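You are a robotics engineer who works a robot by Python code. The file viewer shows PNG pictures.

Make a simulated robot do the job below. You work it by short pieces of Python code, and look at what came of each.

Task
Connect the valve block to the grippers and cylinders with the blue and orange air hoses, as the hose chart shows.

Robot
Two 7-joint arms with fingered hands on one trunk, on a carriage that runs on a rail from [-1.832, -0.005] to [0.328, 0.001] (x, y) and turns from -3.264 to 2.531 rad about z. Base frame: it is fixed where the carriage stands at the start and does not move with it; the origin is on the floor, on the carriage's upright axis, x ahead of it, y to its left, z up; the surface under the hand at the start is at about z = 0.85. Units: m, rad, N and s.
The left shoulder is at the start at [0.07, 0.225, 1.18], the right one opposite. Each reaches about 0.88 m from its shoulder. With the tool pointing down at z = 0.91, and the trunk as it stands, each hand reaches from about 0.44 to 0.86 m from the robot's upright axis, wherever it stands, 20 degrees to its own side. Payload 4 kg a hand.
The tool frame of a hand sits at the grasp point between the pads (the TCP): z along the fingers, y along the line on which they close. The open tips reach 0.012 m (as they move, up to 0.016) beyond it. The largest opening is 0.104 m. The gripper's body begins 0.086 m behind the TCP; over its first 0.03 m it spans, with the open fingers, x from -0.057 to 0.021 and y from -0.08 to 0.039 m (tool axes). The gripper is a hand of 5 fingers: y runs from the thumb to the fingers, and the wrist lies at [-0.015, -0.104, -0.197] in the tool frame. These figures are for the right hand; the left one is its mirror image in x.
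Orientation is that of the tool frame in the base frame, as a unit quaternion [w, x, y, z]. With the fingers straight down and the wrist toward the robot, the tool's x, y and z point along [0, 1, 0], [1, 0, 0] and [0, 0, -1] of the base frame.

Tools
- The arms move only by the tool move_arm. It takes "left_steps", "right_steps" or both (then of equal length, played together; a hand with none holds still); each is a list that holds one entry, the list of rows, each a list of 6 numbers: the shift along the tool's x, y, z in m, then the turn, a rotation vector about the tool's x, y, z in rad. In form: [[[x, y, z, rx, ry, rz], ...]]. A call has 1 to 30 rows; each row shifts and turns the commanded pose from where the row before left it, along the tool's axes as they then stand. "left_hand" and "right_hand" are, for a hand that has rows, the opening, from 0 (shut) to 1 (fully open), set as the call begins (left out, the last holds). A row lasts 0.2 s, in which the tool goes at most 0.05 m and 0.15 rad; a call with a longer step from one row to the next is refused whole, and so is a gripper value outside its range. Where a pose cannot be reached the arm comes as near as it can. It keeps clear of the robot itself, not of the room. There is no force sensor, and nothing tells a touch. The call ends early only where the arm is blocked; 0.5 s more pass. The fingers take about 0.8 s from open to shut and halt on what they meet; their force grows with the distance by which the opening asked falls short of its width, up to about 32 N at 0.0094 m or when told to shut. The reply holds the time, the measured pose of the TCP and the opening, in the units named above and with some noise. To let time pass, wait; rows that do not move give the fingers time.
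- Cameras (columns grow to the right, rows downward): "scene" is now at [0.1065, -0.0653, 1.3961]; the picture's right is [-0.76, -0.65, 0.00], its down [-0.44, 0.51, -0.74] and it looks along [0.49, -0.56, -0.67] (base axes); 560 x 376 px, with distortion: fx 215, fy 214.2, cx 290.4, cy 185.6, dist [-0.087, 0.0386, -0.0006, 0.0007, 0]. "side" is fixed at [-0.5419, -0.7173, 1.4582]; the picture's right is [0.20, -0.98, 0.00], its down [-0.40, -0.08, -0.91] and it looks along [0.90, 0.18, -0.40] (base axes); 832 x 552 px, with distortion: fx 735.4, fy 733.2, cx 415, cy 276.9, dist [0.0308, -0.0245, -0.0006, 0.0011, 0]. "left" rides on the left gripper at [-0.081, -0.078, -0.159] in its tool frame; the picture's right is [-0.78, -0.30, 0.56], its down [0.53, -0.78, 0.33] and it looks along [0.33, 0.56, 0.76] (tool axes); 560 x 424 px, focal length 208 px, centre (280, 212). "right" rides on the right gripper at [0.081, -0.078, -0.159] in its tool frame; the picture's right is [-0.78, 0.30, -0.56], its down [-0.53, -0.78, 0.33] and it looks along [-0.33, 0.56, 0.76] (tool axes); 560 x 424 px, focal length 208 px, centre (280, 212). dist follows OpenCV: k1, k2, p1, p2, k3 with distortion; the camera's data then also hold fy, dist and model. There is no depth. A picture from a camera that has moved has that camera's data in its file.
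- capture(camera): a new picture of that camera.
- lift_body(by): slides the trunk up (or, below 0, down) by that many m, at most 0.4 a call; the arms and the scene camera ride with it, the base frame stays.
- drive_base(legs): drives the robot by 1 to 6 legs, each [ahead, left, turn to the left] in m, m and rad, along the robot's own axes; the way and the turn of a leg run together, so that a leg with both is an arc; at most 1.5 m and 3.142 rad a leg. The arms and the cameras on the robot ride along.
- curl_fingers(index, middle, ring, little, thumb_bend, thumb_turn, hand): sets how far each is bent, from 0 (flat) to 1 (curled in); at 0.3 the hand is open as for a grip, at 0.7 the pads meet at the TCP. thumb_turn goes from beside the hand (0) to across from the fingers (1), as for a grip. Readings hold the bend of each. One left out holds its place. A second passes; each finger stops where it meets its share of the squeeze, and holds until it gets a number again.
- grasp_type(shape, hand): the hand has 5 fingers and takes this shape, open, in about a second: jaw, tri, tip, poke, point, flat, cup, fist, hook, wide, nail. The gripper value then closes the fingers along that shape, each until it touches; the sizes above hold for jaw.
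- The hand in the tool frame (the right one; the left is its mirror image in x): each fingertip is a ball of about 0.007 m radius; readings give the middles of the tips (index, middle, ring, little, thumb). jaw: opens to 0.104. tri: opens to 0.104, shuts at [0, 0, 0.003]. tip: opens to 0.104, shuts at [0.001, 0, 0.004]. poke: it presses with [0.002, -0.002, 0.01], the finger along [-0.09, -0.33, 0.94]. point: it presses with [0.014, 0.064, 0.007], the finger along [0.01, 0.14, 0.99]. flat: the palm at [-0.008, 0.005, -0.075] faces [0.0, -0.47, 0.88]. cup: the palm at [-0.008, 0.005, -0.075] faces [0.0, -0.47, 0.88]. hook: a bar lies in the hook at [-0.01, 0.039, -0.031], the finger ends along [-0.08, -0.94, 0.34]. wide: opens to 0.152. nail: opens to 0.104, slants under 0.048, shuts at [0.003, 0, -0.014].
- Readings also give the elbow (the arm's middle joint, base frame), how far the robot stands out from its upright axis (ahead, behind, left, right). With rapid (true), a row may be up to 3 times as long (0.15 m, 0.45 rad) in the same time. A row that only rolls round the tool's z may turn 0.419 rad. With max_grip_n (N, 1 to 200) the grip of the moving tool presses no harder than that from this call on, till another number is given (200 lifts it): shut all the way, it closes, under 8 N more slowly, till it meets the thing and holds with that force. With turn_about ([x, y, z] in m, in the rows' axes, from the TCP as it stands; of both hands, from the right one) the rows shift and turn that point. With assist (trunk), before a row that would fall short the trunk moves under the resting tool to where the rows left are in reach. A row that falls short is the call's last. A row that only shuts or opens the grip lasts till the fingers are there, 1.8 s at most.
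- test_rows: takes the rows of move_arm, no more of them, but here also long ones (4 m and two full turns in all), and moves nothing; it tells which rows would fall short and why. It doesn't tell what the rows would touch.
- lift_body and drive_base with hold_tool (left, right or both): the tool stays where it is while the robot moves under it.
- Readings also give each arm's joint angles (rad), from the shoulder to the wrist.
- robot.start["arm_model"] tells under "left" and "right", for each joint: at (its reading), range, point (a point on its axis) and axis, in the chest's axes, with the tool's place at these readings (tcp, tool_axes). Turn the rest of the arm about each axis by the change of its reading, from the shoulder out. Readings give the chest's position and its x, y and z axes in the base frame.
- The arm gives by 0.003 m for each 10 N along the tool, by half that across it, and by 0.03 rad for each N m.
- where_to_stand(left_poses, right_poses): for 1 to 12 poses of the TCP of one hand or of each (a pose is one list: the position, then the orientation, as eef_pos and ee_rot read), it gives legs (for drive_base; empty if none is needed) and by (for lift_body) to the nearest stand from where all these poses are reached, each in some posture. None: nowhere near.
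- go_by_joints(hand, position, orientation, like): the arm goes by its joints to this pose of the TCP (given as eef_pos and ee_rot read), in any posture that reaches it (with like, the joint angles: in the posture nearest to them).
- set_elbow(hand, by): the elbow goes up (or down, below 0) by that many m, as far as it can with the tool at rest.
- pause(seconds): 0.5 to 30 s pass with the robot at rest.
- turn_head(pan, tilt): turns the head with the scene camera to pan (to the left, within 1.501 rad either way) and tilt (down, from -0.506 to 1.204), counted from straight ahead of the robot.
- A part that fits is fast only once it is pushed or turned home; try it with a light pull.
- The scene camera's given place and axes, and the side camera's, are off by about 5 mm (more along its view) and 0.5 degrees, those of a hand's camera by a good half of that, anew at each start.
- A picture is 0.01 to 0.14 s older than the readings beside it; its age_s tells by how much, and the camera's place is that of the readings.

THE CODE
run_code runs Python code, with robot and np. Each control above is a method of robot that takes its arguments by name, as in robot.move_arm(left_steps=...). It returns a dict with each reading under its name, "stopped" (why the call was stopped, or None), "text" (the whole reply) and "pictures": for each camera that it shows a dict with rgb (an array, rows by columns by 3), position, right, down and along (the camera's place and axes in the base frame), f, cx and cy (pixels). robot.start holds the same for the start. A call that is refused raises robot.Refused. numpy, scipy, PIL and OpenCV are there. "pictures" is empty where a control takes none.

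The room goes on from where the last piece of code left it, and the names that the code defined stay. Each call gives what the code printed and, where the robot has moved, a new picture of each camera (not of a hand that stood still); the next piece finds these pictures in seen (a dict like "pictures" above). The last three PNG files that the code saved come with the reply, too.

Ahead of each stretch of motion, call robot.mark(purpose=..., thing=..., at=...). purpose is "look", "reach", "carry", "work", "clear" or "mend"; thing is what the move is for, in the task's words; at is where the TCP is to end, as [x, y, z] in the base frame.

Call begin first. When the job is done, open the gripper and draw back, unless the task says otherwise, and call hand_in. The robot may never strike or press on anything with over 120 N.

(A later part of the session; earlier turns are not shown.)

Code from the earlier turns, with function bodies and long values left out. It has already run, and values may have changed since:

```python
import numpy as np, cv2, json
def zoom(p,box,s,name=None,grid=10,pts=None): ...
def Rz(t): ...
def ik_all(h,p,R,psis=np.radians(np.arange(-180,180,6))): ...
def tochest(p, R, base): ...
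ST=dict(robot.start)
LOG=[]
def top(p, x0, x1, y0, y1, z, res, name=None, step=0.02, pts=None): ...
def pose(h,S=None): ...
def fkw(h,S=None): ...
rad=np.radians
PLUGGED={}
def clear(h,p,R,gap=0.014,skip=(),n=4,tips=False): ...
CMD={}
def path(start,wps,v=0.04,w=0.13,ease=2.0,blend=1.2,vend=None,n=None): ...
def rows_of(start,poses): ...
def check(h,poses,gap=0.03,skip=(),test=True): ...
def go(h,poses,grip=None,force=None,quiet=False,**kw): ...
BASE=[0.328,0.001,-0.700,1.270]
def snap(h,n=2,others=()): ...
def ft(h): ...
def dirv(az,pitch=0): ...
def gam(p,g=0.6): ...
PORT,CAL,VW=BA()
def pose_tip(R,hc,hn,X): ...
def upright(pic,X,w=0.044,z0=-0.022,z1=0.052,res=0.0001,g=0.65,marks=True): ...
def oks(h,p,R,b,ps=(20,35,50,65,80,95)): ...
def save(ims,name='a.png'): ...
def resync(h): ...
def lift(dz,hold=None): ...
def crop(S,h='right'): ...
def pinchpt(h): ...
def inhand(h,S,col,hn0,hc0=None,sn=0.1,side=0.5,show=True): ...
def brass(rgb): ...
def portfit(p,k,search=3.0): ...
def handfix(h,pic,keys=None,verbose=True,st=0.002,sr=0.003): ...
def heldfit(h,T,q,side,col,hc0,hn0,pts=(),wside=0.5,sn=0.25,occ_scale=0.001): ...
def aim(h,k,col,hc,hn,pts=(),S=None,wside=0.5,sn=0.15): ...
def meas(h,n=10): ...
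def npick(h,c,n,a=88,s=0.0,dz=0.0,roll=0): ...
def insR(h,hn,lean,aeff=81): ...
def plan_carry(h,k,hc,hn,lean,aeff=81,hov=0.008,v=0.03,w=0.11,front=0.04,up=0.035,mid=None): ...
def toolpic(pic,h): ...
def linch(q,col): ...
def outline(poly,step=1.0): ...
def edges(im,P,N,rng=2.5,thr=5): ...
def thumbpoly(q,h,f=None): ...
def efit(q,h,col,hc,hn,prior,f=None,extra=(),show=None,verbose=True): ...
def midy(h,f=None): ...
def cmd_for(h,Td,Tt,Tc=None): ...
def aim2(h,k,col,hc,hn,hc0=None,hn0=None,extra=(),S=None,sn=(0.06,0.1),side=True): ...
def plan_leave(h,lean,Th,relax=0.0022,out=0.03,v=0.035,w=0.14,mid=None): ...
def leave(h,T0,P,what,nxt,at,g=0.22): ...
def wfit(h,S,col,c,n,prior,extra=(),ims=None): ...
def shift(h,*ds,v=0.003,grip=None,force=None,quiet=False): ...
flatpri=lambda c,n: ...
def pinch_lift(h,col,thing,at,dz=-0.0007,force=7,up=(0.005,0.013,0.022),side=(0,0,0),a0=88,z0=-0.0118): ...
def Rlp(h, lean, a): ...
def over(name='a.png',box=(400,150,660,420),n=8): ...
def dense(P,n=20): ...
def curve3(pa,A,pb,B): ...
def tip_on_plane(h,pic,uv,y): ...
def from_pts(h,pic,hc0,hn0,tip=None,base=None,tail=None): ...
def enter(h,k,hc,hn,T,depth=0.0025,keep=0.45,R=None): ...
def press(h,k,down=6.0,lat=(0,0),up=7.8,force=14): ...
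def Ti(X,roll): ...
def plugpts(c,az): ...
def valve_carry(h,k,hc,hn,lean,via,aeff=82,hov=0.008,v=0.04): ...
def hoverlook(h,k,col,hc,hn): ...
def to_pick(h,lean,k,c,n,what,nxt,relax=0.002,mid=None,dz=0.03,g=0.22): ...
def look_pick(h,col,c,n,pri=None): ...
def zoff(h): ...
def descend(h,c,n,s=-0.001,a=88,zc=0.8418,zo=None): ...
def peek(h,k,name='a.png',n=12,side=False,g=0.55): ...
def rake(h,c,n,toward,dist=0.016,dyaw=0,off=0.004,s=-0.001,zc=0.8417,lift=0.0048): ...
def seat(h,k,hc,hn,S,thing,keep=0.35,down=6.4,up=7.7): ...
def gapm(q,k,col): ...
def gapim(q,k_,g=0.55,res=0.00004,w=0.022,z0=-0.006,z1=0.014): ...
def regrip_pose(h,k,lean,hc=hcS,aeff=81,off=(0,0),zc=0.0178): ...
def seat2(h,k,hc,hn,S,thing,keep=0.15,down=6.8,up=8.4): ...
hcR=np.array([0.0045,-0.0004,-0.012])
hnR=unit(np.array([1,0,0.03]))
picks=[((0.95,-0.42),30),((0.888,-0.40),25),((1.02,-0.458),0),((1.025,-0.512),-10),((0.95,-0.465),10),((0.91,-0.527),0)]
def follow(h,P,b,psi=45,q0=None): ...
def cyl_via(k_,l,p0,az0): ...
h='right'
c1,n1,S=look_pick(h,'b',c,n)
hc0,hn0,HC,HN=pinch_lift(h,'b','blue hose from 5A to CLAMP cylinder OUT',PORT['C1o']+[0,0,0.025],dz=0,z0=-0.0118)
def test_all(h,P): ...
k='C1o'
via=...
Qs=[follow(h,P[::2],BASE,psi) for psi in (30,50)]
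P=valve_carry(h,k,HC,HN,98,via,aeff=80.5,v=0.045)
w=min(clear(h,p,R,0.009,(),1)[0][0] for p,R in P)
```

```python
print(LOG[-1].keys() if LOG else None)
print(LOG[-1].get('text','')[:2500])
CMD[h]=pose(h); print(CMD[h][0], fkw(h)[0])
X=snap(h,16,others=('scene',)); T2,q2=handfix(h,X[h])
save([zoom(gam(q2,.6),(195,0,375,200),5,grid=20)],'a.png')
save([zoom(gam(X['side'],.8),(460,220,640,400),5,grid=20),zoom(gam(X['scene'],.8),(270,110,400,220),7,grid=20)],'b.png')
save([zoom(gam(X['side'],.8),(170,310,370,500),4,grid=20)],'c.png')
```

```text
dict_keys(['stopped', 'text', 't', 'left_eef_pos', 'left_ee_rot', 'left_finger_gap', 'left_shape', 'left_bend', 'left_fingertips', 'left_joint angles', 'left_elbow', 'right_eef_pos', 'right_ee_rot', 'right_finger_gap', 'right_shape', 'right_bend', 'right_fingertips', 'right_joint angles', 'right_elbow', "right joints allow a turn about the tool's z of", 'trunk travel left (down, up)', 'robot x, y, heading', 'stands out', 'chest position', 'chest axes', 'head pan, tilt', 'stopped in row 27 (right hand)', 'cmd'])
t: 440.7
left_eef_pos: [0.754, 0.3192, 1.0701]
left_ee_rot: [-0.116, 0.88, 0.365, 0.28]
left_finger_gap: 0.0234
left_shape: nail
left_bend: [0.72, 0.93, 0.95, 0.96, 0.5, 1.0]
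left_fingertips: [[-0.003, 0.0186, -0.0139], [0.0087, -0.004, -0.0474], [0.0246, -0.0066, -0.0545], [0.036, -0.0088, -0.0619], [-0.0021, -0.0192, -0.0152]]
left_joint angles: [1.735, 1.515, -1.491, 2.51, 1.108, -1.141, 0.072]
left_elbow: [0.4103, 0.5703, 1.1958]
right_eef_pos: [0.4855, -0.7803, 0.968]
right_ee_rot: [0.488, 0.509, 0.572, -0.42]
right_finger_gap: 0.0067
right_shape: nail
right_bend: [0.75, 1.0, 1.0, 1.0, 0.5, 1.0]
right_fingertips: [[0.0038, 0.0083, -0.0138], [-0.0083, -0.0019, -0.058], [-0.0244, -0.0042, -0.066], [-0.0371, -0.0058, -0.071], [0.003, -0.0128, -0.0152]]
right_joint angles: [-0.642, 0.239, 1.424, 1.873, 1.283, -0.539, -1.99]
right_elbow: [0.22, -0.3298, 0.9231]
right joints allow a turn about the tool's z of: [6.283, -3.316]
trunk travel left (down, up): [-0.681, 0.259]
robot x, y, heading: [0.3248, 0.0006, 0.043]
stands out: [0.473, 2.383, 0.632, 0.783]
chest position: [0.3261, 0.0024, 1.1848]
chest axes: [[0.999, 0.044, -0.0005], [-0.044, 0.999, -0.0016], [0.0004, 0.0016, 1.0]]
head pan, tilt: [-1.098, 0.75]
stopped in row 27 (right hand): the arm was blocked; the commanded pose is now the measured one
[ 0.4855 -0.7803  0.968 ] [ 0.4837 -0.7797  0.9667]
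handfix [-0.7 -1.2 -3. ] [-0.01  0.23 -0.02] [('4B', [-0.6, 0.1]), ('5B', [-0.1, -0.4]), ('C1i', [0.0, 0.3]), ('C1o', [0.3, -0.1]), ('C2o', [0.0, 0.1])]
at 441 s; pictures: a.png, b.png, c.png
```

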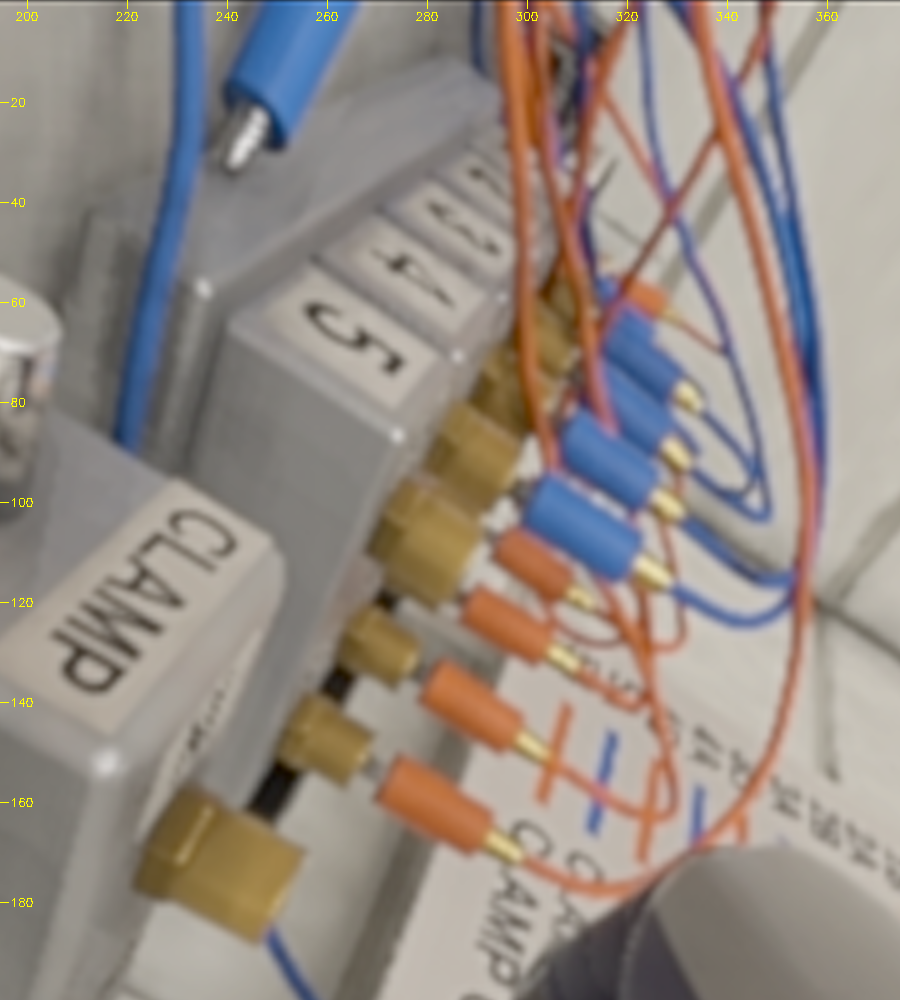

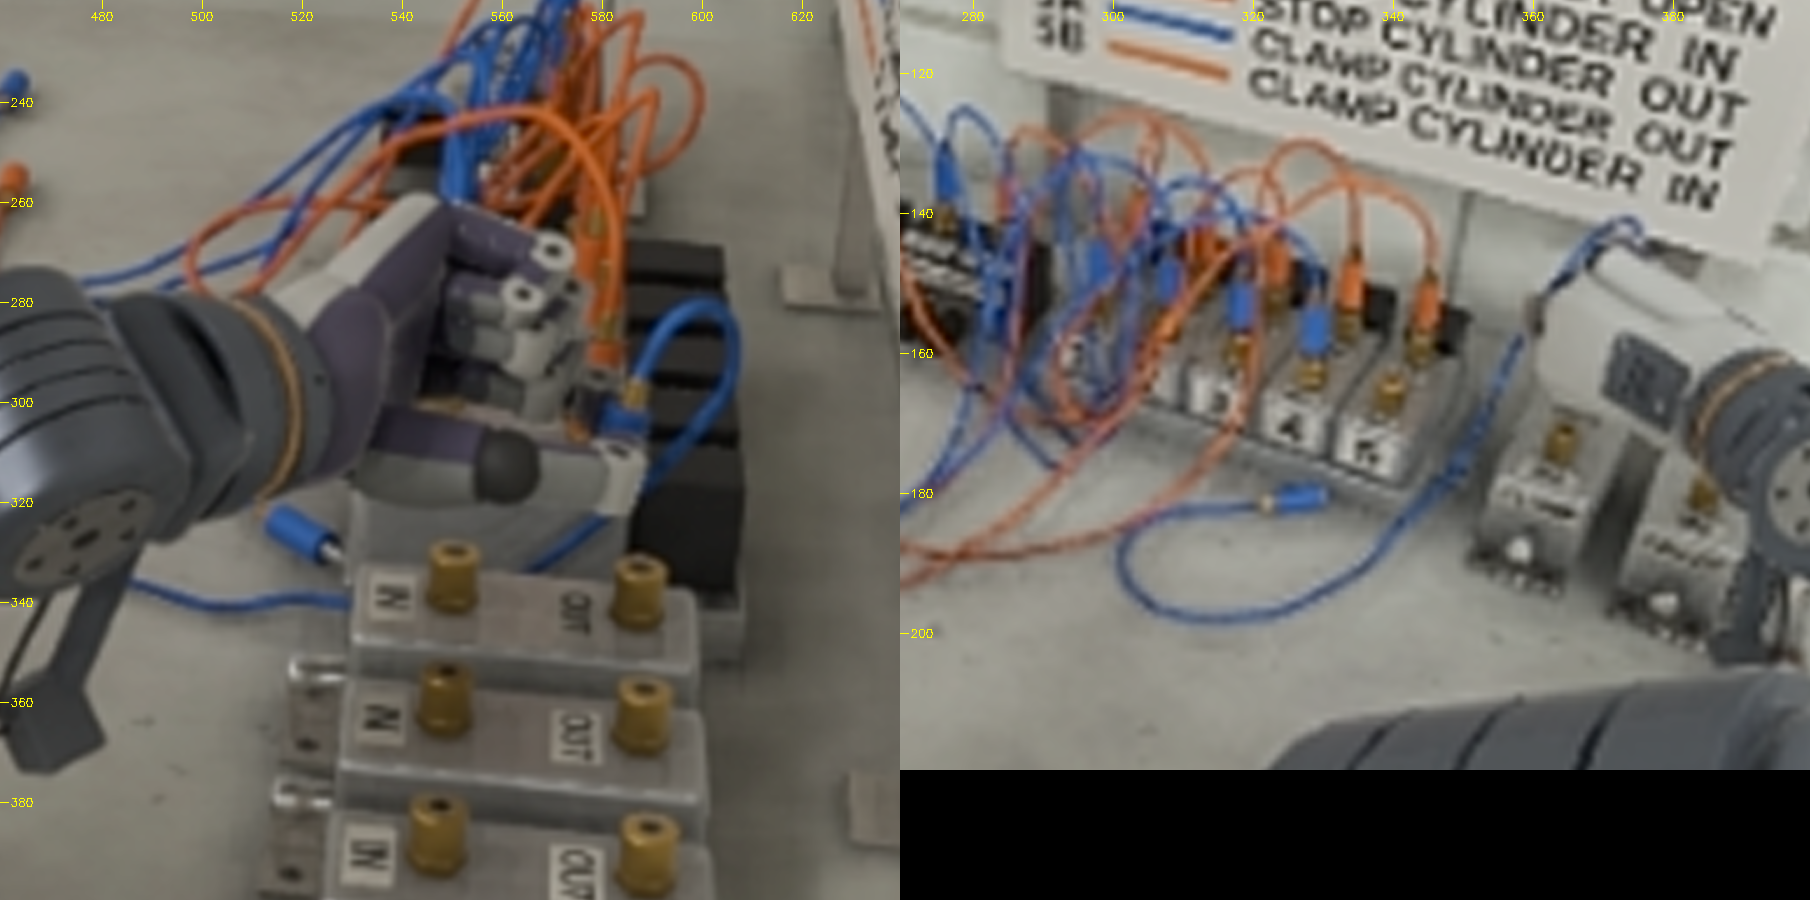

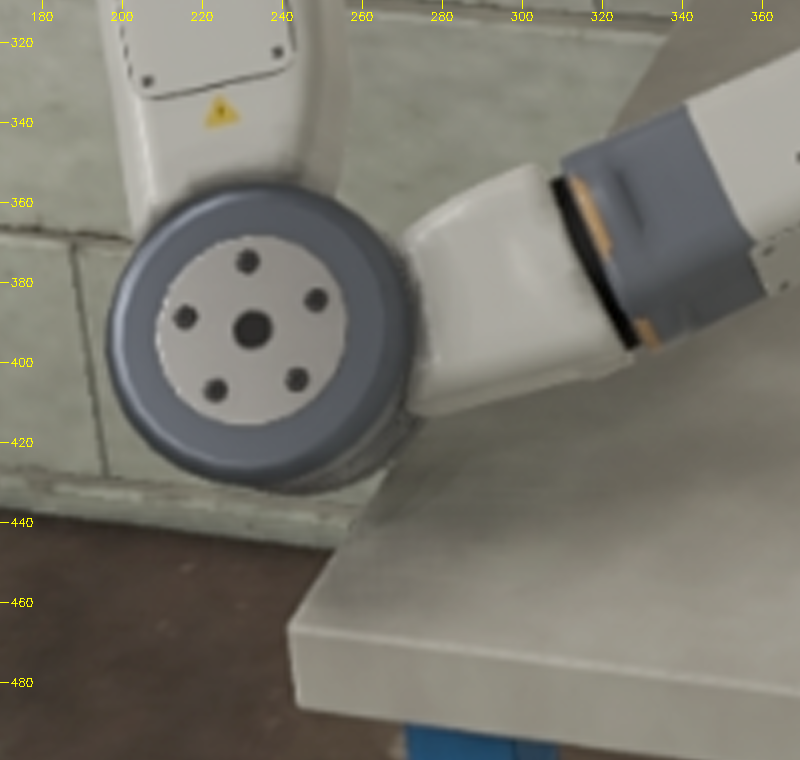

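```python
del PLUGGED['5A']
save([top(gam(X['scene'],.8),0.44,0.80,-0.74,-0.46,0.853,0.0004)],'a.png')
save([gapim(q2,k_,w=0.02) for k_ in ('5B','4B','4A','3A')],'b.png')
save([upright(q2,PORT[k_],w=0.030,z0=-0.012,z1=0.048,g=0.55) for k_ in ('5B','4B','3B','4A','3A','2A')],'c.png')
```

```text
at 441 s; pictures: a.png, b.png, c.png
```

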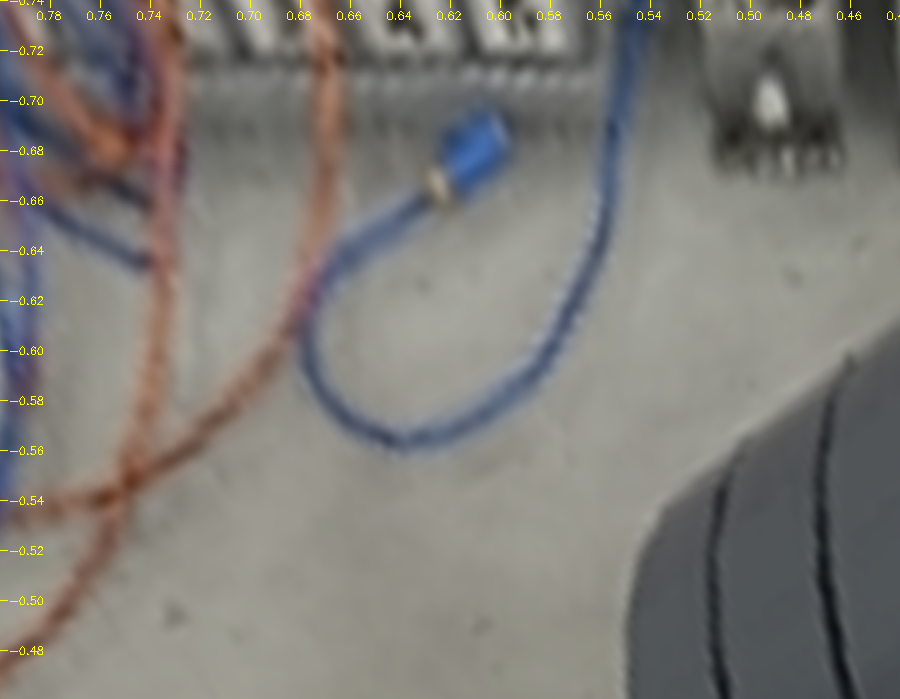

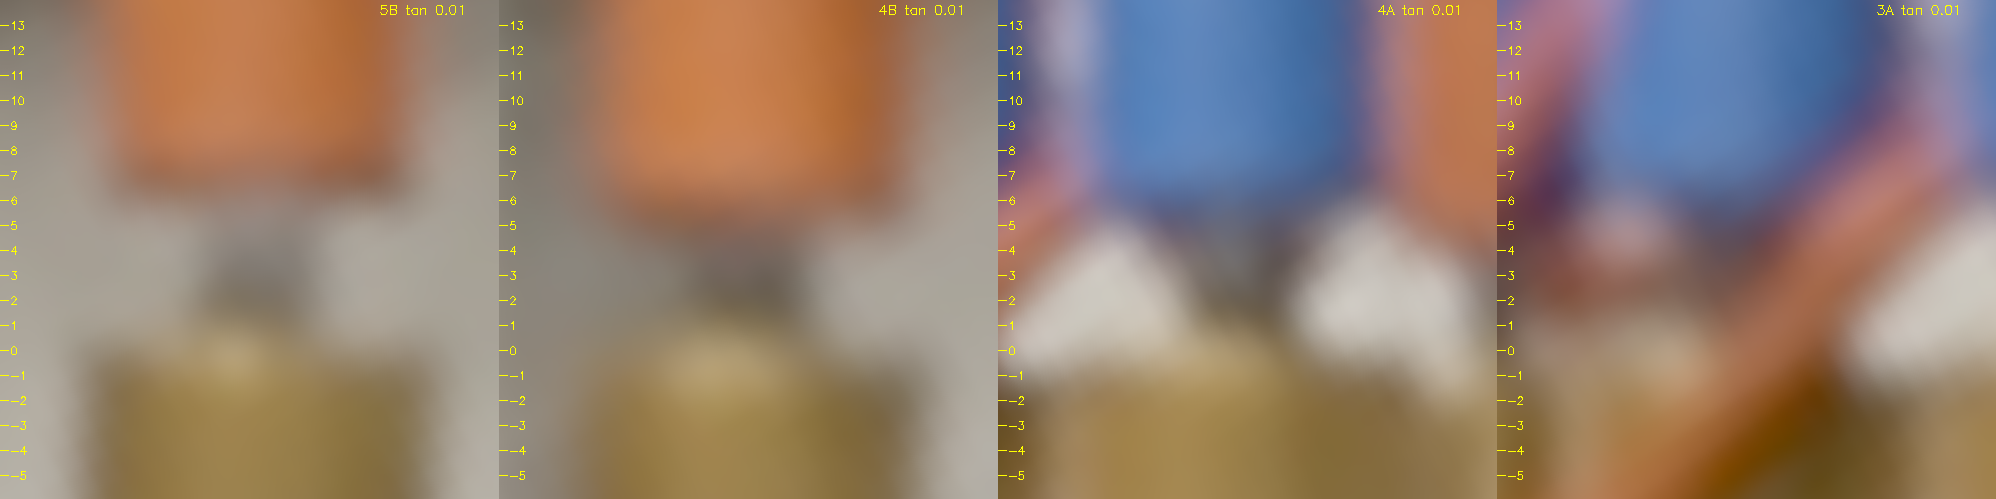

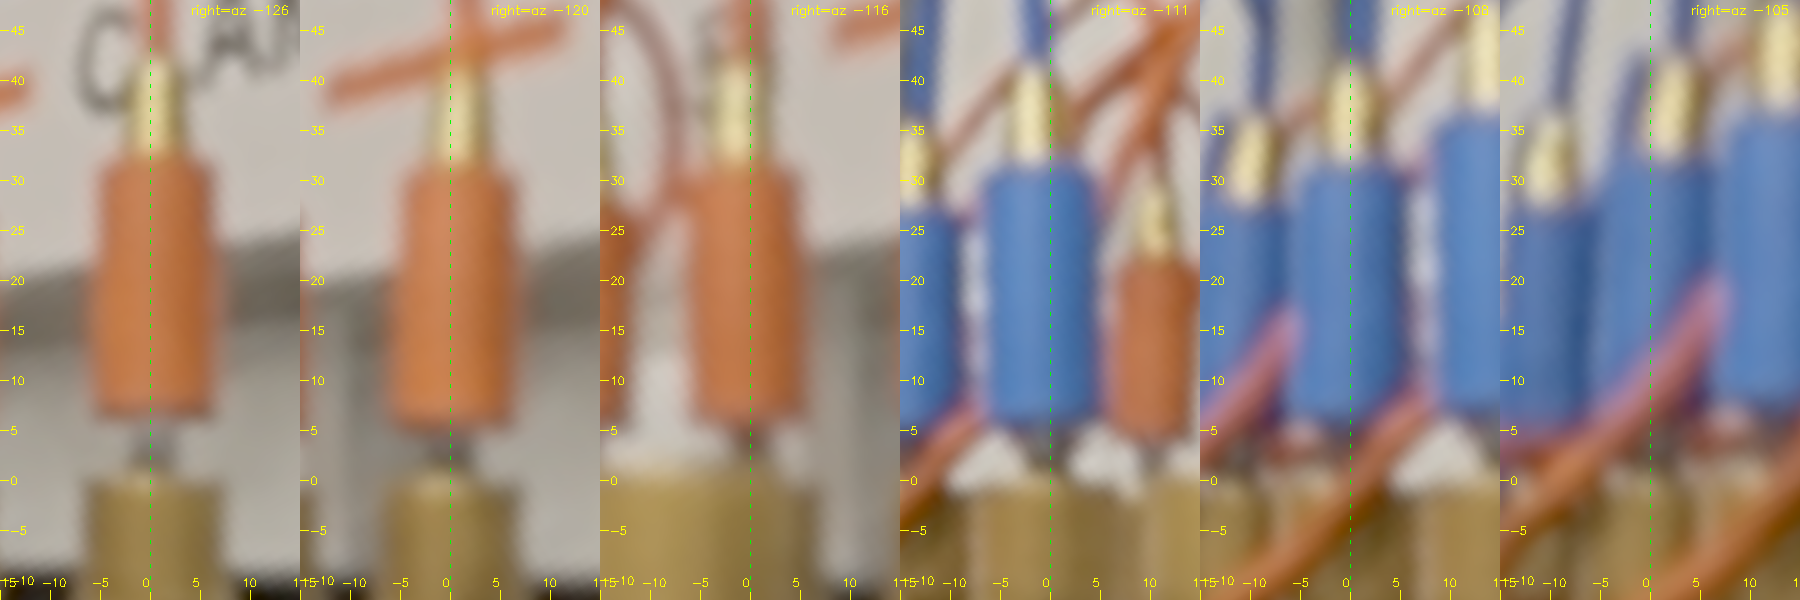

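```python
def elb(h,p,R,b,psi):
    so=[s for s in ik_all(h,*tochest(p,R,b),psis=rad([psi])) if s[0][3]>0.2 and s[0][5]<0]
    if not so: return None
    e=Rz(b[2])@so[0][1]+[b[0],b[1],b[3]]; return e.round(2).tolist(),so[0][0].round(1).tolist()
sav=dict(PLUGGED); PLUGGED['C1o']='b'
b=[0.328,0.001,0.045,1.27]
for k_ in ('5B','5A'):
    for lean in (105,112,118,124,130,136):
        T=pose_tip(insR(h,hnR,lean,81),hcR,hnR,PORT[k_]-[0,0,0.006]); print(k_,lean,clear(h,*T,0.022,skip=(k_,),n=3),elb(h,*T,b,45))
PLUGGED.clear(); PLUGGED.update(sav)
for k_,l in (('C1o',98),('C1i',105),('C2o',98),('C3o',95),('C3i',95)):
    T=pose_tip(insR(h,hnR,l,81),hcR,hnR,PORT[k_]-[0,0,0.006]); print(k_,[elb(h,*T,b,ps) for ps in (35,50)])
for cz in (1.1845,1.24,1.27):
    print(cz,[len(oks(h,*npick(h,np.r_[c_,0.8543],dirv(az),88,dz=0.002),[0.328,0.001,0.045,cz])) for c_,az in picks])
```

```text
5B 105 [(-0.0019, '4A', 'index'), (0.003, '4B', 'index'), (0.0115, '5A', 'index')] ([0.26, -0.35, 0.99], [-0.5, 0.3, 1.1, 1.6, 1.7, -0.3, -2.6])
5B 112 [(-0.0018, '4A', 'index'), (0.0066, '4B', 'index'), (0.0099, '5A', 'index')] ([0.26, -0.36, 1.0], [-0.5, 0.3, 1.1, 1.5, 1.9, -0.5, -2.8])
5B 118 [(0.0007, '4A', 'index'), (0.0009, 'C2rod', 'cam'), (0.0088, '5A', 'index')] ([0.26, -0.37, 1.0], [-0.5, 0.4, 1.2, 1.4, 2.0, -0.7, -2.9])
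5B 124 [(-0.0155, 'C2rod', 'cam'), (0.0017, 'C2', 'cam'), (0.0046, '4A', 'index')] ([0.27, -0.38, 1.01], [-0.5, 0.4, 1.2, 1.4, 2.1, -0.8, -2.9])
5B 130 [(-0.0159, 'C2', 'cam'), (-0.0156, 'C2rod', 'cam'), (0.0046, 'C2i', 'cam')] None
5B 136 [(-0.019, 'C2', 'cam'), (-0.0102, 'C2i', 'cam'), (-0.0022, 'C2rod', 'cam')] None
5A 105 [(0.004, '4A', 'index'), (0.0127, 'table', 'cam'), (0.0289, 'V', 'index')] ([0.24, -0.31, 0.99], [-0.6, 0.2, 1.1, 1.8, 1.5, -0.3, -2.4])
5A 112 [(0.0076, '4A', 'index'), (0.0127, 'table', 'cam'), (0.0292, 'V', 'index')] ([0.25, -0.32, 0.99], [-0.6, 0.2, 1.1, 1.7, 1.8, -0.5, -2.7])
5A 118 [(0.0108, '4A', 'index'), (0.0127, 'table', 'cam'), (0.0277, '5B', 'thumb')] ([0.25, -0.33, 0.99], [-0.6, 0.3, 1.2, 1.6, 1.9, -0.6, -2.8])
5A 124 [(0.0127, 'table', 'cam'), (0.0136, '4A', 'index'), (0.0252, '5B', 'thumb')] ([0.25, -0.34, 0.99], [-0.6, 0.3, 1.2, 1.6, 2.0, -0.7, -2.9])
5A 130 [(0.0127, 'table', 'cam'), (0.0133, 'C2rod', 'cam'), (0.0159, '4A', 'index')] ([0.25, -0.36, 1.0], [-0.6, 0.3, 1.2, 1.5, 2.0, -0.9, -2.9])
5A 136 [(-0.0033, 'C2rod', 'cam'), (0.0106, 'C2foot', 'cam'), (0.0127, 'table', 'cam')] ([0.26, -0.37, 1.0], [-0.5, 0.4, 1.2, 1.4, 2.1, -1.0, -3.0])
C1o [([0.27, -0.31, 0.97], [-0.5, 0.2, 1.4, 1.6, 1.6, -0.5, -2.6]), ([0.23, -0.33, 1.0], [-0.6, 0.2, 1.2, 1.6, 1.9, -0.3, -2.7])]
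C1i [([0.26, -0.27, 0.97], [-0.5, 0.1, 1.4, 1.7, 1.7, -0.7, -2.7]), ([0.21, -0.29, 1.0], [-0.6, 0.1, 1.2, 1.7, 1.9, -0.5, -2.8])]
C2o [([0.26, -0.3, 0.98], [-0.5, 0.2, 1.5, 1.5, 1.8, -0.7, -2.8]), ([0.21, -0.31, 1.01], [-0.7, 0.2, 1.4, 1.5, 2.0, -0.5, -2.9])]
C3o [([0.24, -0.29, 0.98], [-0.5, 0.1, 1.7, 1.4, 1.8, -0.8, -2.8]), ([0.2, -0.29, 1.01], [-0.7, 0.1, 1.5, 1.4, 2.1, -0.6, -2.9])]
C3i [([0.25, -0.24, 0.97], [-0.5, -0.0, 1.7, 1.6, 1.8, -0.8, -2.8]), ([0.2, -0.24, 1.0], [-0.7, -0.0, 1.5, 1.6, 2.0, -0.6, -2.9])]
1.1845 [9, 9, 9, 9, 9, 9]
1.24 [8, 8, 9, 0, 8, 8]
1.27 [8, 8, 9, 0, 8, 8]
at 441 s; pictures: none, as the robot has not moved
```

```python
PLUGGED['C1o']='b'
for ae in (60,66,72):
    for lean in (112,120,128,136,144):
        T=regrip_pose(h,'5B',lean,hc=hcR,aeff=ae,zc=0.016); print(ae,lean,clear(h,*T,0.022,skip=('5B',),n=3),[elb(h,*T,[0.328,0.001,th,1.245],45) for th in (0.045,-0.3)])
del PLUGGED['C1o']
for th in (0.045,-0.3):
  for k_,l in (('C1o',98),('5A',120),('C1i',105),('C2o',95),('C3o',92),('C3i',92)):
    T=pose_tip(insR(h,hnR,l,81),hcR,hnR,PORT[k_]-[0,0,0.006]); print(th,k_,[elb(h,*T,[0.328,0.001,th,1.245],ps) for ps in (35,50)])
```

```text
60 112 [(-0.0019, '4A', 'index'), (0.0082, '4B', 'index'), (0.0252, '5A', 'index')] [([0.26, -0.4, 1.0], [-0.6, 0.5, 1.2, 1.6, 1.4, -0.8, -2.0]), ([0.21, -0.43, 0.99], [-0.3, 0.7, 0.7, 1.6, 1.2, -0.7, -1.7])]
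60 120 [(0.002, '4A', 'index'), (0.0123, '4B', 'index'), (0.0229, '5A', 'index')] [([0.26, -0.41, 1.0], [-0.6, 0.5, 1.3, 1.5, 1.6, -0.9, -2.2]), ([0.21, -0.44, 1.0], [-0.3, 0.7, 0.7, 1.5, 1.4, -0.8, -2.0])]
60 128 [(0.008, '4A', 'index'), (0.0158, '4B', 'index'), (0.0196, '5A', 'index')] [([0.27, -0.42, 1.01], [-0.6, 0.6, 1.3, 1.4, 1.7, -1.0, -2.3]), ([0.22, -0.45, 1.01], [-0.2, 0.7, 0.7, 1.4, 1.6, -0.9, -2.2])]
60 136 [(0.014, '4A', 'index'), (0.0143, 'C2i', 'cam'), (0.0173, '5A', 'index')] [([0.28, -0.44, 1.02], [-0.6, 0.6, 1.3, 1.3, 1.8, -1.2, -2.5]), ([0.23, -0.47, 1.02], [-0.2, 0.8, 0.7, 1.3, 1.7, -1.0, -2.4])]
60 144 [(0.0133, 'C2i', 'cam'), (0.0148, 'C1o', 'thumb'), (0.0156, '5A', 'index')] [([0.29, -0.46, 1.03], [-0.6, 0.7, 1.3, 1.1, 1.9, -1.3, -2.6]), ([0.24, -0.48, 1.03], [-0.1, 0.8, 0.7, 1.2, 1.8, -1.2, -2.5])]
66 112 [(-0.0021, '4A', 'index'), (0.0086, '4B', 'index'), (0.0216, '5A', 'index')] [([0.26, -0.39, 0.99], [-0.6, 0.4, 1.2, 1.6, 1.4, -0.7, -2.1]), ([0.21, -0.42, 0.99], [-0.3, 0.6, 0.7, 1.6, 1.2, -0.6, -1.8])]
66 120 [(0.0023, '4A', 'index'), (0.0127, '4B', 'index'), (0.019, '5A', 'index')] [([0.26, -0.4, 0.99], [-0.6, 0.5, 1.3, 1.5, 1.6, -0.8, -2.3]), ([0.21, -0.43, 0.99], [-0.3, 0.7, 0.7, 1.6, 1.5, -0.7, -2.1])]
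66 128 [(0.0085, '4A', 'index'), (0.014, 'C2', 'cam'), (0.0161, '4B', 'index')] [([0.26, -0.41, 1.0], [-0.6, 0.5, 1.3, 1.4, 1.8, -1.0, -2.5]), ([0.21, -0.44, 1.0], [-0.3, 0.7, 0.7, 1.5, 1.7, -0.8, -2.3])]
66 136 [(0.0027, 'C2i', 'cam'), (0.0087, 'C2', 'cam'), (0.0145, '4A', 'index')] [([0.27, -0.43, 1.01], [-0.6, 0.6, 1.3, 1.3, 1.9, -1.1, -2.6]), ([0.22, -0.46, 1.01], [-0.2, 0.8, 0.7, 1.3, 1.8, -1.0, -2.5])]
66 144 [(0.001, 'C2i', 'cam'), (0.0088, 'C2', 'cam'), (0.0106, 'C1o', 'thumb')] [([0.29, -0.45, 1.03], [-0.6, 0.7, 1.3, 1.1, 1.9, -1.3, -2.7]), ([0.24, -0.47, 1.02], [-0.1, 0.8, 0.7, 1.2, 1.9, -1.1, -2.6])]
72 112 [(-0.0022, '4A', 'index'), (0.0089, '4B', 'index'), (0.017, '5A', 'index')] [([0.25, -0.37, 0.98], [-0.6, 0.4, 1.2, 1.6, 1.5, -0.6, -2.3]), ([0.2, -0.41, 0.98], [-0.3, 0.6, 0.6, 1.6, 1.3, -0.5, -2.0])]
72 120 [(0.0026, '4A', 'index'), (0.013, '4B', 'index'), (0.0151, '5A', 'index')] [([0.26, -0.39, 0.99], [-0.6, 0.4, 1.2, 1.5, 1.7, -0.8, -2.5]), ([0.21, -0.42, 0.99], [-0.3, 0.6, 0.7, 1.5, 1.6, -0.6, -2.3])]
72 128 [(-0.0001, 'C2', 'cam'), (0.009, '4A', 'index'), (0.0113, 'C2rod', 'cam')] [([0.26, -0.4, 1.0], [-0.6, 0.5, 1.3, 1.4, 1.9, -0.9, -2.6]), ([0.21, -0.43, 0.99], [-0.3, 0.7, 0.7, 1.5, 1.8, -0.8, -2.5])]
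72 136 [(-0.0098, 'C2', 'cam'), (-0.0008, 'C2i', 'cam'), (0.0125, '5A', 'index')] [([0.27, -0.42, 1.01], [-0.6, 0.6, 1.3, 1.3, 2.0, -1.1, -2.7]), ([0.22, -0.45, 1.0], [-0.2, 0.7, 0.7, 1.3, 1.9, -0.9, -2.7])]
72 144 [(-0.0097, 'C2', 'cam'), (-0.0019, 'C2i', 'cam'), (0.0075, 'C1o', 'thumb')] [([0.28, -0.44, 1.02], [-0.6, 0.6, 1.3, 1.1, 2.0, -1.3, -2.8]), ([0.23, -0.47, 1.01], [-0.2, 0.8, 0.7, 1.2, 2.0, -1.1, -2.8])]
0.045 C1o [([0.27, -0.31, 0.95], [-0.5, 0.2, 1.4, 1.6, 1.5, -0.5, -2.5]), ([0.22, -0.33, 0.98], [-0.7, 0.2, 1.2, 1.6, 1.7, -0.3, -2.5])]
0.045 5A [([0.27, -0.32, 0.95], [-0.5, 0.2, 1.3, 1.7, 1.7, -0.8, -2.7]), ([0.23, -0.34, 0.98], [-0.6, 0.3, 1.2, 1.7, 2.0, -0.6, -2.8])]
0.045 C1i [([0.26, -0.27, 0.94], [-0.5, 0.1, 1.4, 1.8, 1.6, -0.7, -2.6]), ([0.21, -0.29, 0.98], [-0.7, 0.1, 1.3, 1.8, 1.8, -0.5, -2.7])]
0.045 C2o [([0.25, -0.3, 0.95], [-0.5, 0.1, 1.5, 1.6, 1.6, -0.6, -2.6]), ([0.2, -0.31, 0.98], [-0.7, 0.2, 1.4, 1.6, 1.9, -0.4, -2.7])]
0.045 C3o [([0.24, -0.29, 0.96], [-0.5, 0.1, 1.7, 1.5, 1.7, -0.7, -2.7]), ([0.19, -0.29, 0.99], [-0.7, 0.1, 1.5, 1.5, 2.0, -0.6, -2.8])]
0.045 C3i [([0.25, -0.23, 0.95], [-0.5, -0.0, 1.7, 1.7, 1.7, -0.8, -2.7]), ([0.19, -0.23, 0.98], [-0.7, -0.1, 1.5, 1.7, 1.9, -0.6, -2.7])]
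-0.3 C1o [([0.2, -0.34, 0.95], [-0.3, 0.4, 0.9, 1.7, 1.2, -0.4, -2.2]), ([0.16, -0.37, 0.98], [-0.5, 0.5, 0.7, 1.7, 1.1, -0.2, -1.9])]
-0.3 5A [([0.22, -0.36, 0.95], [-0.3, 0.4, 0.7, 1.7, 1.6, -0.6, -2.5]), ([0.18, -0.39, 0.98], [-0.4, 0.6, 0.6, 1.7, 1.8, -0.4, -2.6])]
-0.3 C1i [([0.19, -0.3, 0.94], [-0.4, 0.3, 0.9, 1.8, 1.4, -0.5, -2.4]), ([0.14, -0.33, 0.98], [-0.6, 0.4, 0.8, 1.8, 1.5, -0.3, -2.3])]
-0.3 C2o [([0.19, -0.31, 0.95], [-0.4, 0.3, 1.0, 1.7, 1.4, -0.5, -2.4]), ([0.14, -0.33, 0.98], [-0.6, 0.4, 0.9, 1.7, 1.5, -0.3, -2.3])]
-0.3 C3o [([0.17, -0.29, 0.95], [-0.4, 0.2, 1.2, 1.7, 1.5, -0.6, -2.5]), ([0.12, -0.3, 0.98], [-0.6, 0.3, 1.1, 1.7, 1.7, -0.4, -2.5])]
-0.3 C3i [([0.17, -0.24, 0.94], [-0.5, 0.1, 1.2, 1.9, 1.5, -0.6, -2.5]), ([0.12, -0.25, 0.98], [-0.7, 0.2, 1.1, 1.9, 1.6, -0.4, -2.5])]
at 441 s; pictures: none, as the robot has not moved
```

```python
robot.mark(purpose='mend',thing='raise the trunk so the right elbow clears the bench edge',at=[float(x) for x in CMD[h][0].round(3)])
lift(0.07,hold='right'); resync(h); print(ST['right_elbow'],ST['right_joint angles'])
R1=insR(h,HN,98,80.5); T1=pose_tip(R1,HC,HN,PORT[k]+[0,0,0.010])
P=path(CMD[h],[(T1[0]+[0,0.002,0.005],R1,0.01),(T1[0],R1,0.006)],ease=1); check(h,P,0.009)
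if ST['right_elbow'][2]>0.965:
    robot.mark(purpose='carry',thing='blue hose to CLAMP cylinder OUT',at=[float(x) for x in T1[0].round(3)])
    go(h,P,grip=0,force=8); S=hoverlook(h,k,'b',HC,HN)
```

```text
chest [0.327, 0.0001, 1.2551] [0.328, 0.001, np.float64(0.04490740958686391), 1.2545000000000002]
resync right [ 1.  -0.1 -2.6] [0.13 0.04 0.12]
[0.2347, -0.3103, 0.9725] [-0.578, 0.185, 1.346, 1.74, 1.501, -0.463, -2.334]
4 rows; clearance [((0.025, 'table', 'cam'), 3), ((0.0272, 'table', 'cam'), 2), ((0.0326, 'table', 'cam'), 1)]
every row is in reach
right fingertips at the last pose, as now bent (base frame): [[0.498, -0.781, 0.952], [0.48, -0.741, 0.971], [0.477, -0.736, 0.989], [0.474, -0.734, 1.001], [0.476, -0.783, 0.953]]
t=444.3 right at [ 0.4901 -0.7965  0.9534] meas-cmd [-2.0616 -1.6409  1.7512] [ 0.18  0.39 -0.27] fk-cmd [-3.1 -2.   0.2] gap 0.0067 q [-0.531, 0.216, 1.349, 1.651, 1.578, -0.471, -2.45] elbow [0.2484, -0.3205, 0.9682] chest z 1.2551
handfix [-1.7 -1.7 -0.5] [-0.04  0.29 -0.05] [('4B', [-0.5, -0.0]), ('5B', [-0.3, -0.3]), ('C1i', [-0.0, -0.1]), ('C1o', [1.1, 0.6])]
 in hand mm [  3.4  -0.7 -10.2] n [ 0.992 -0.032  0.118] a 83.2 tip [25.7 -1.4 -7.6] fat [-0.24 -0.75] pts 41 7 rms 0.41
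 fit tip px [254.8 234. ]
at 444 s; pictures: scene, right, left, side, a.png
```

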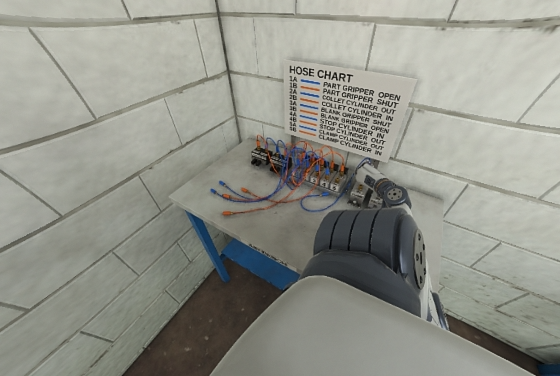

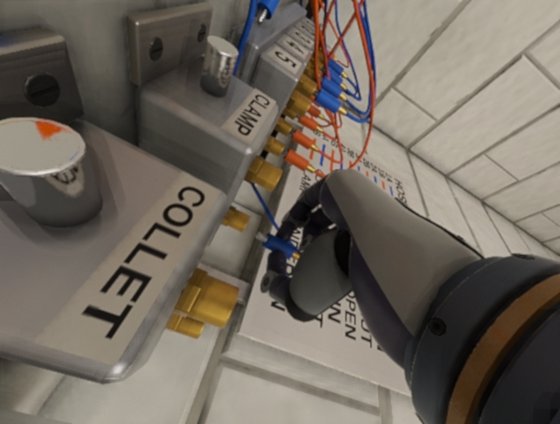

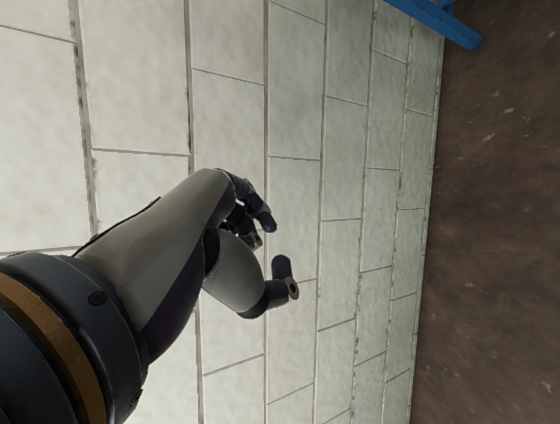

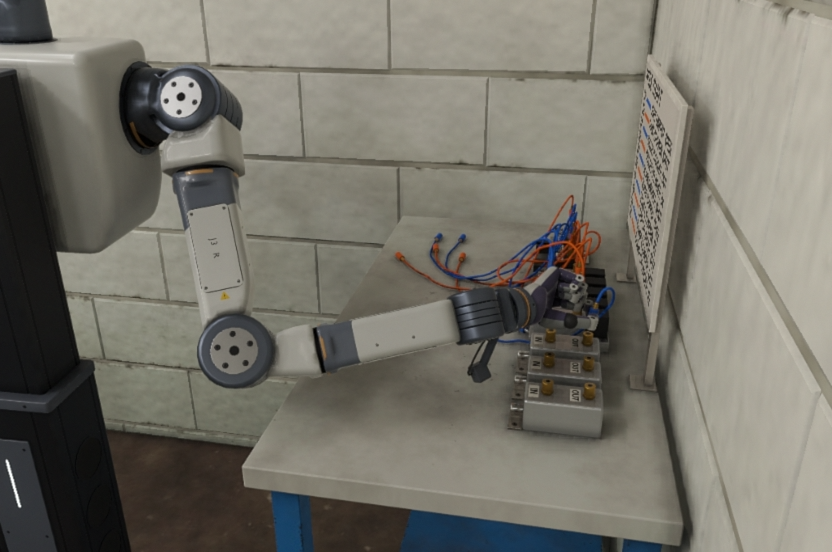

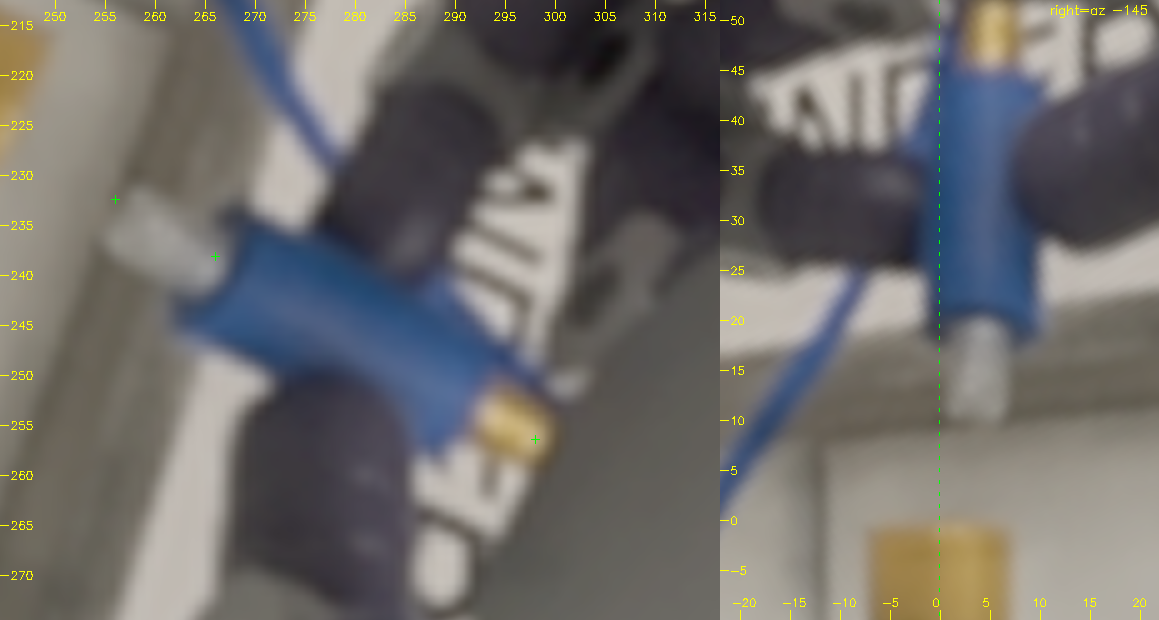

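```python
ft(h); hc2,hn2=from_pts(h,S[h],HC+[0,-0.0006,0],HN,(256.3,233.7),(265.8,238.8),(298.5,256.3))
d0=(S['T'][0][2]-CMD[h][0][2])*1e3
robot.mark(purpose='work',thing='blue hose plug into CLAMP cylinder OUT',at=[float(x) for x in (CMD[h][0]-[0,0,0.018]).round(3)])
enter(h,k,hc2,hn2,S['T'],keep=0.15); E=peek(h,k,name='a.png',side=True); print('give',E['d'][2]-d0,'centre-port',((E['T'][0]+E['T'][1]@hc2-PORT[k])*1e3).round(1)); save([gapim(E['q'],k)],'b.png')
```

```text
tips idx [  3.8   8.3 -13.8] mid [ -8.3  -1.9 -58. ] thumb [  2.4 -13.4 -14.1] bend [0.75, 1.0, 1.0, 1.0, 0.5, 1.0]
 in hand [  3.5  -1.2 -11.8] [ 0.998 -0.034  0.058] a 86.7 len err mm -1.2
 tip-port [-2.4 -2.4  9.9] tilt 6.2 az 101.0
t=446.0 right at [ 0.4932 -0.7908  0.9403] meas-cmd [-0.9302 -0.3891  1.8225] [ 0.13  0.21 -0.23] fk-cmd [-1.5 -1.4  2.6] gap 0.0066 q [-0.508, 0.199, 1.342, 1.641, 1.599, -0.473, -2.501] elbow [0.2548, -0.3143, 0.9642] chest z 1.2551
 handfix [-1.6 -0.8  2.2]
give 2.7212872200715887 centre-port [ 0.2  0.7 21.8]
at 446 s; pictures: scene, right, side, a.png, b.png
```

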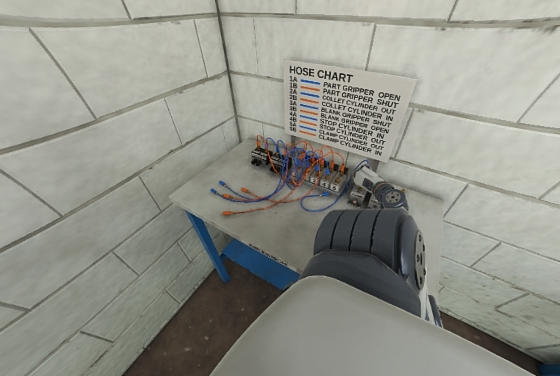

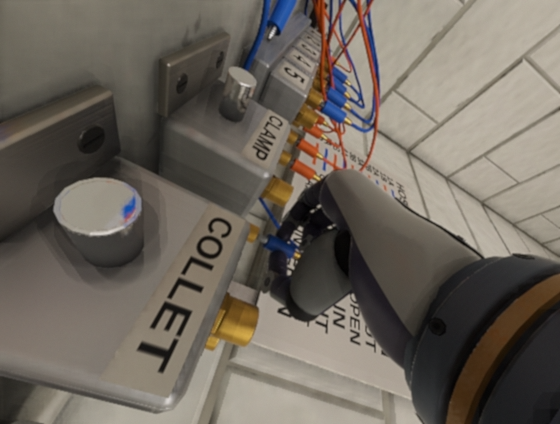

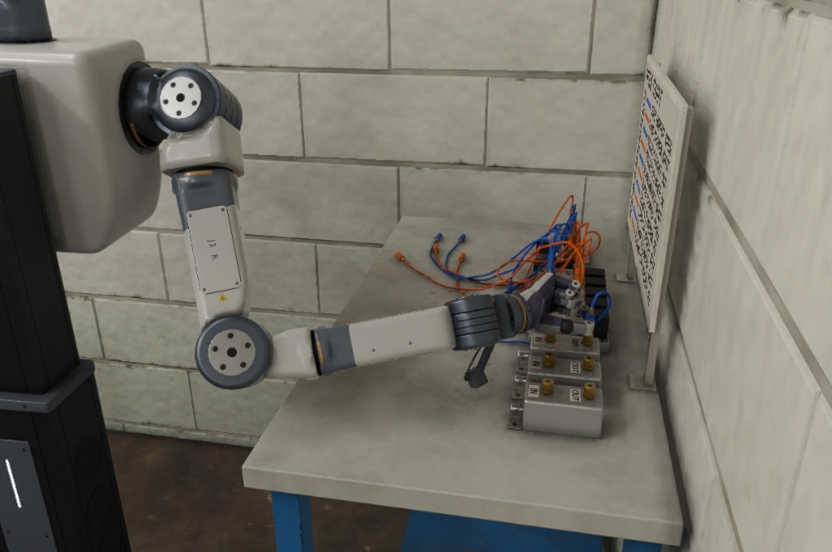

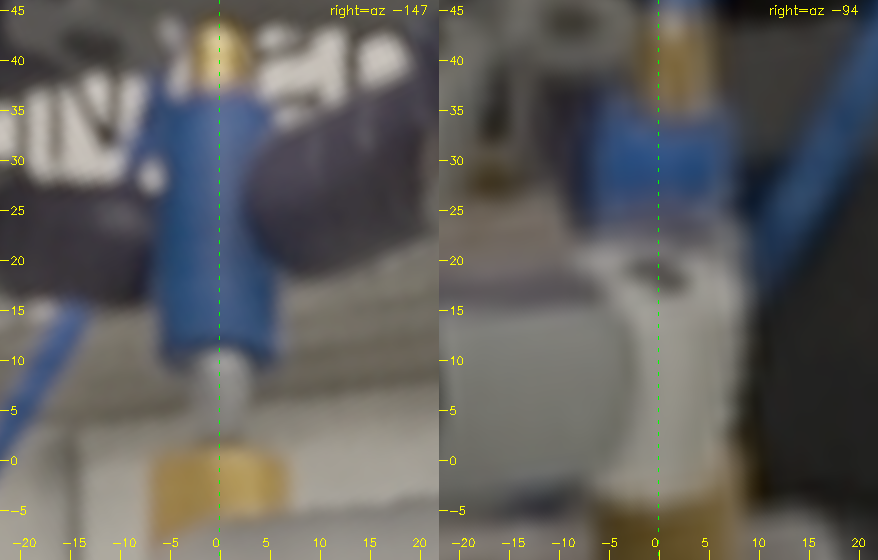

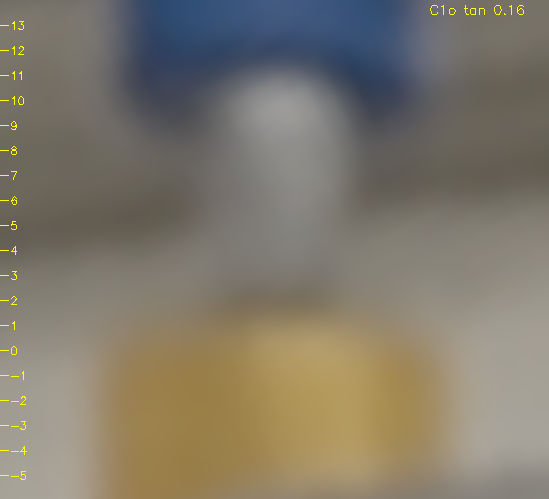

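```python
p,R=CMD[h]; go(h,path(CMD[h],[(p+np.array(d)*1e-3,R,v) for d,v in (((0.2,-0.4,3.4),0.003),((0.9,-2.3,3.4),0.002),((0.9,-2.3,0.2),0.002))],ease=0.6))
E=peek(h,k,name='a.png',side=True); print('give',E['d'][2]-d0,'centre-port',((E['T'][0]+E['T'][1]@hc2-PORT[k])*1e3).round(1)); save([gapim(E['q'],k)],'b.png')
```

```text
t=447.5 right at [ 0.4943 -0.7938  0.9399] meas-cmd [-0.7302 -1.0891  1.2225] [ 0.13  0.21 -0.23] fk-cmd [-1.2 -2.5  2.1] gap 0.0066 q [-0.504, 0.208, 1.342, 1.63, 1.599, -0.473, -2.505] elbow [0.2567, -0.3171, 0.9652] chest z 1.2551
 handfix [-1.3 -1.4  1.9]
give 2.3852969861769546 centre-port [ 1.4 -2.2 21.7]
at 448 s; pictures: scene, right, side, a.png, b.png
```

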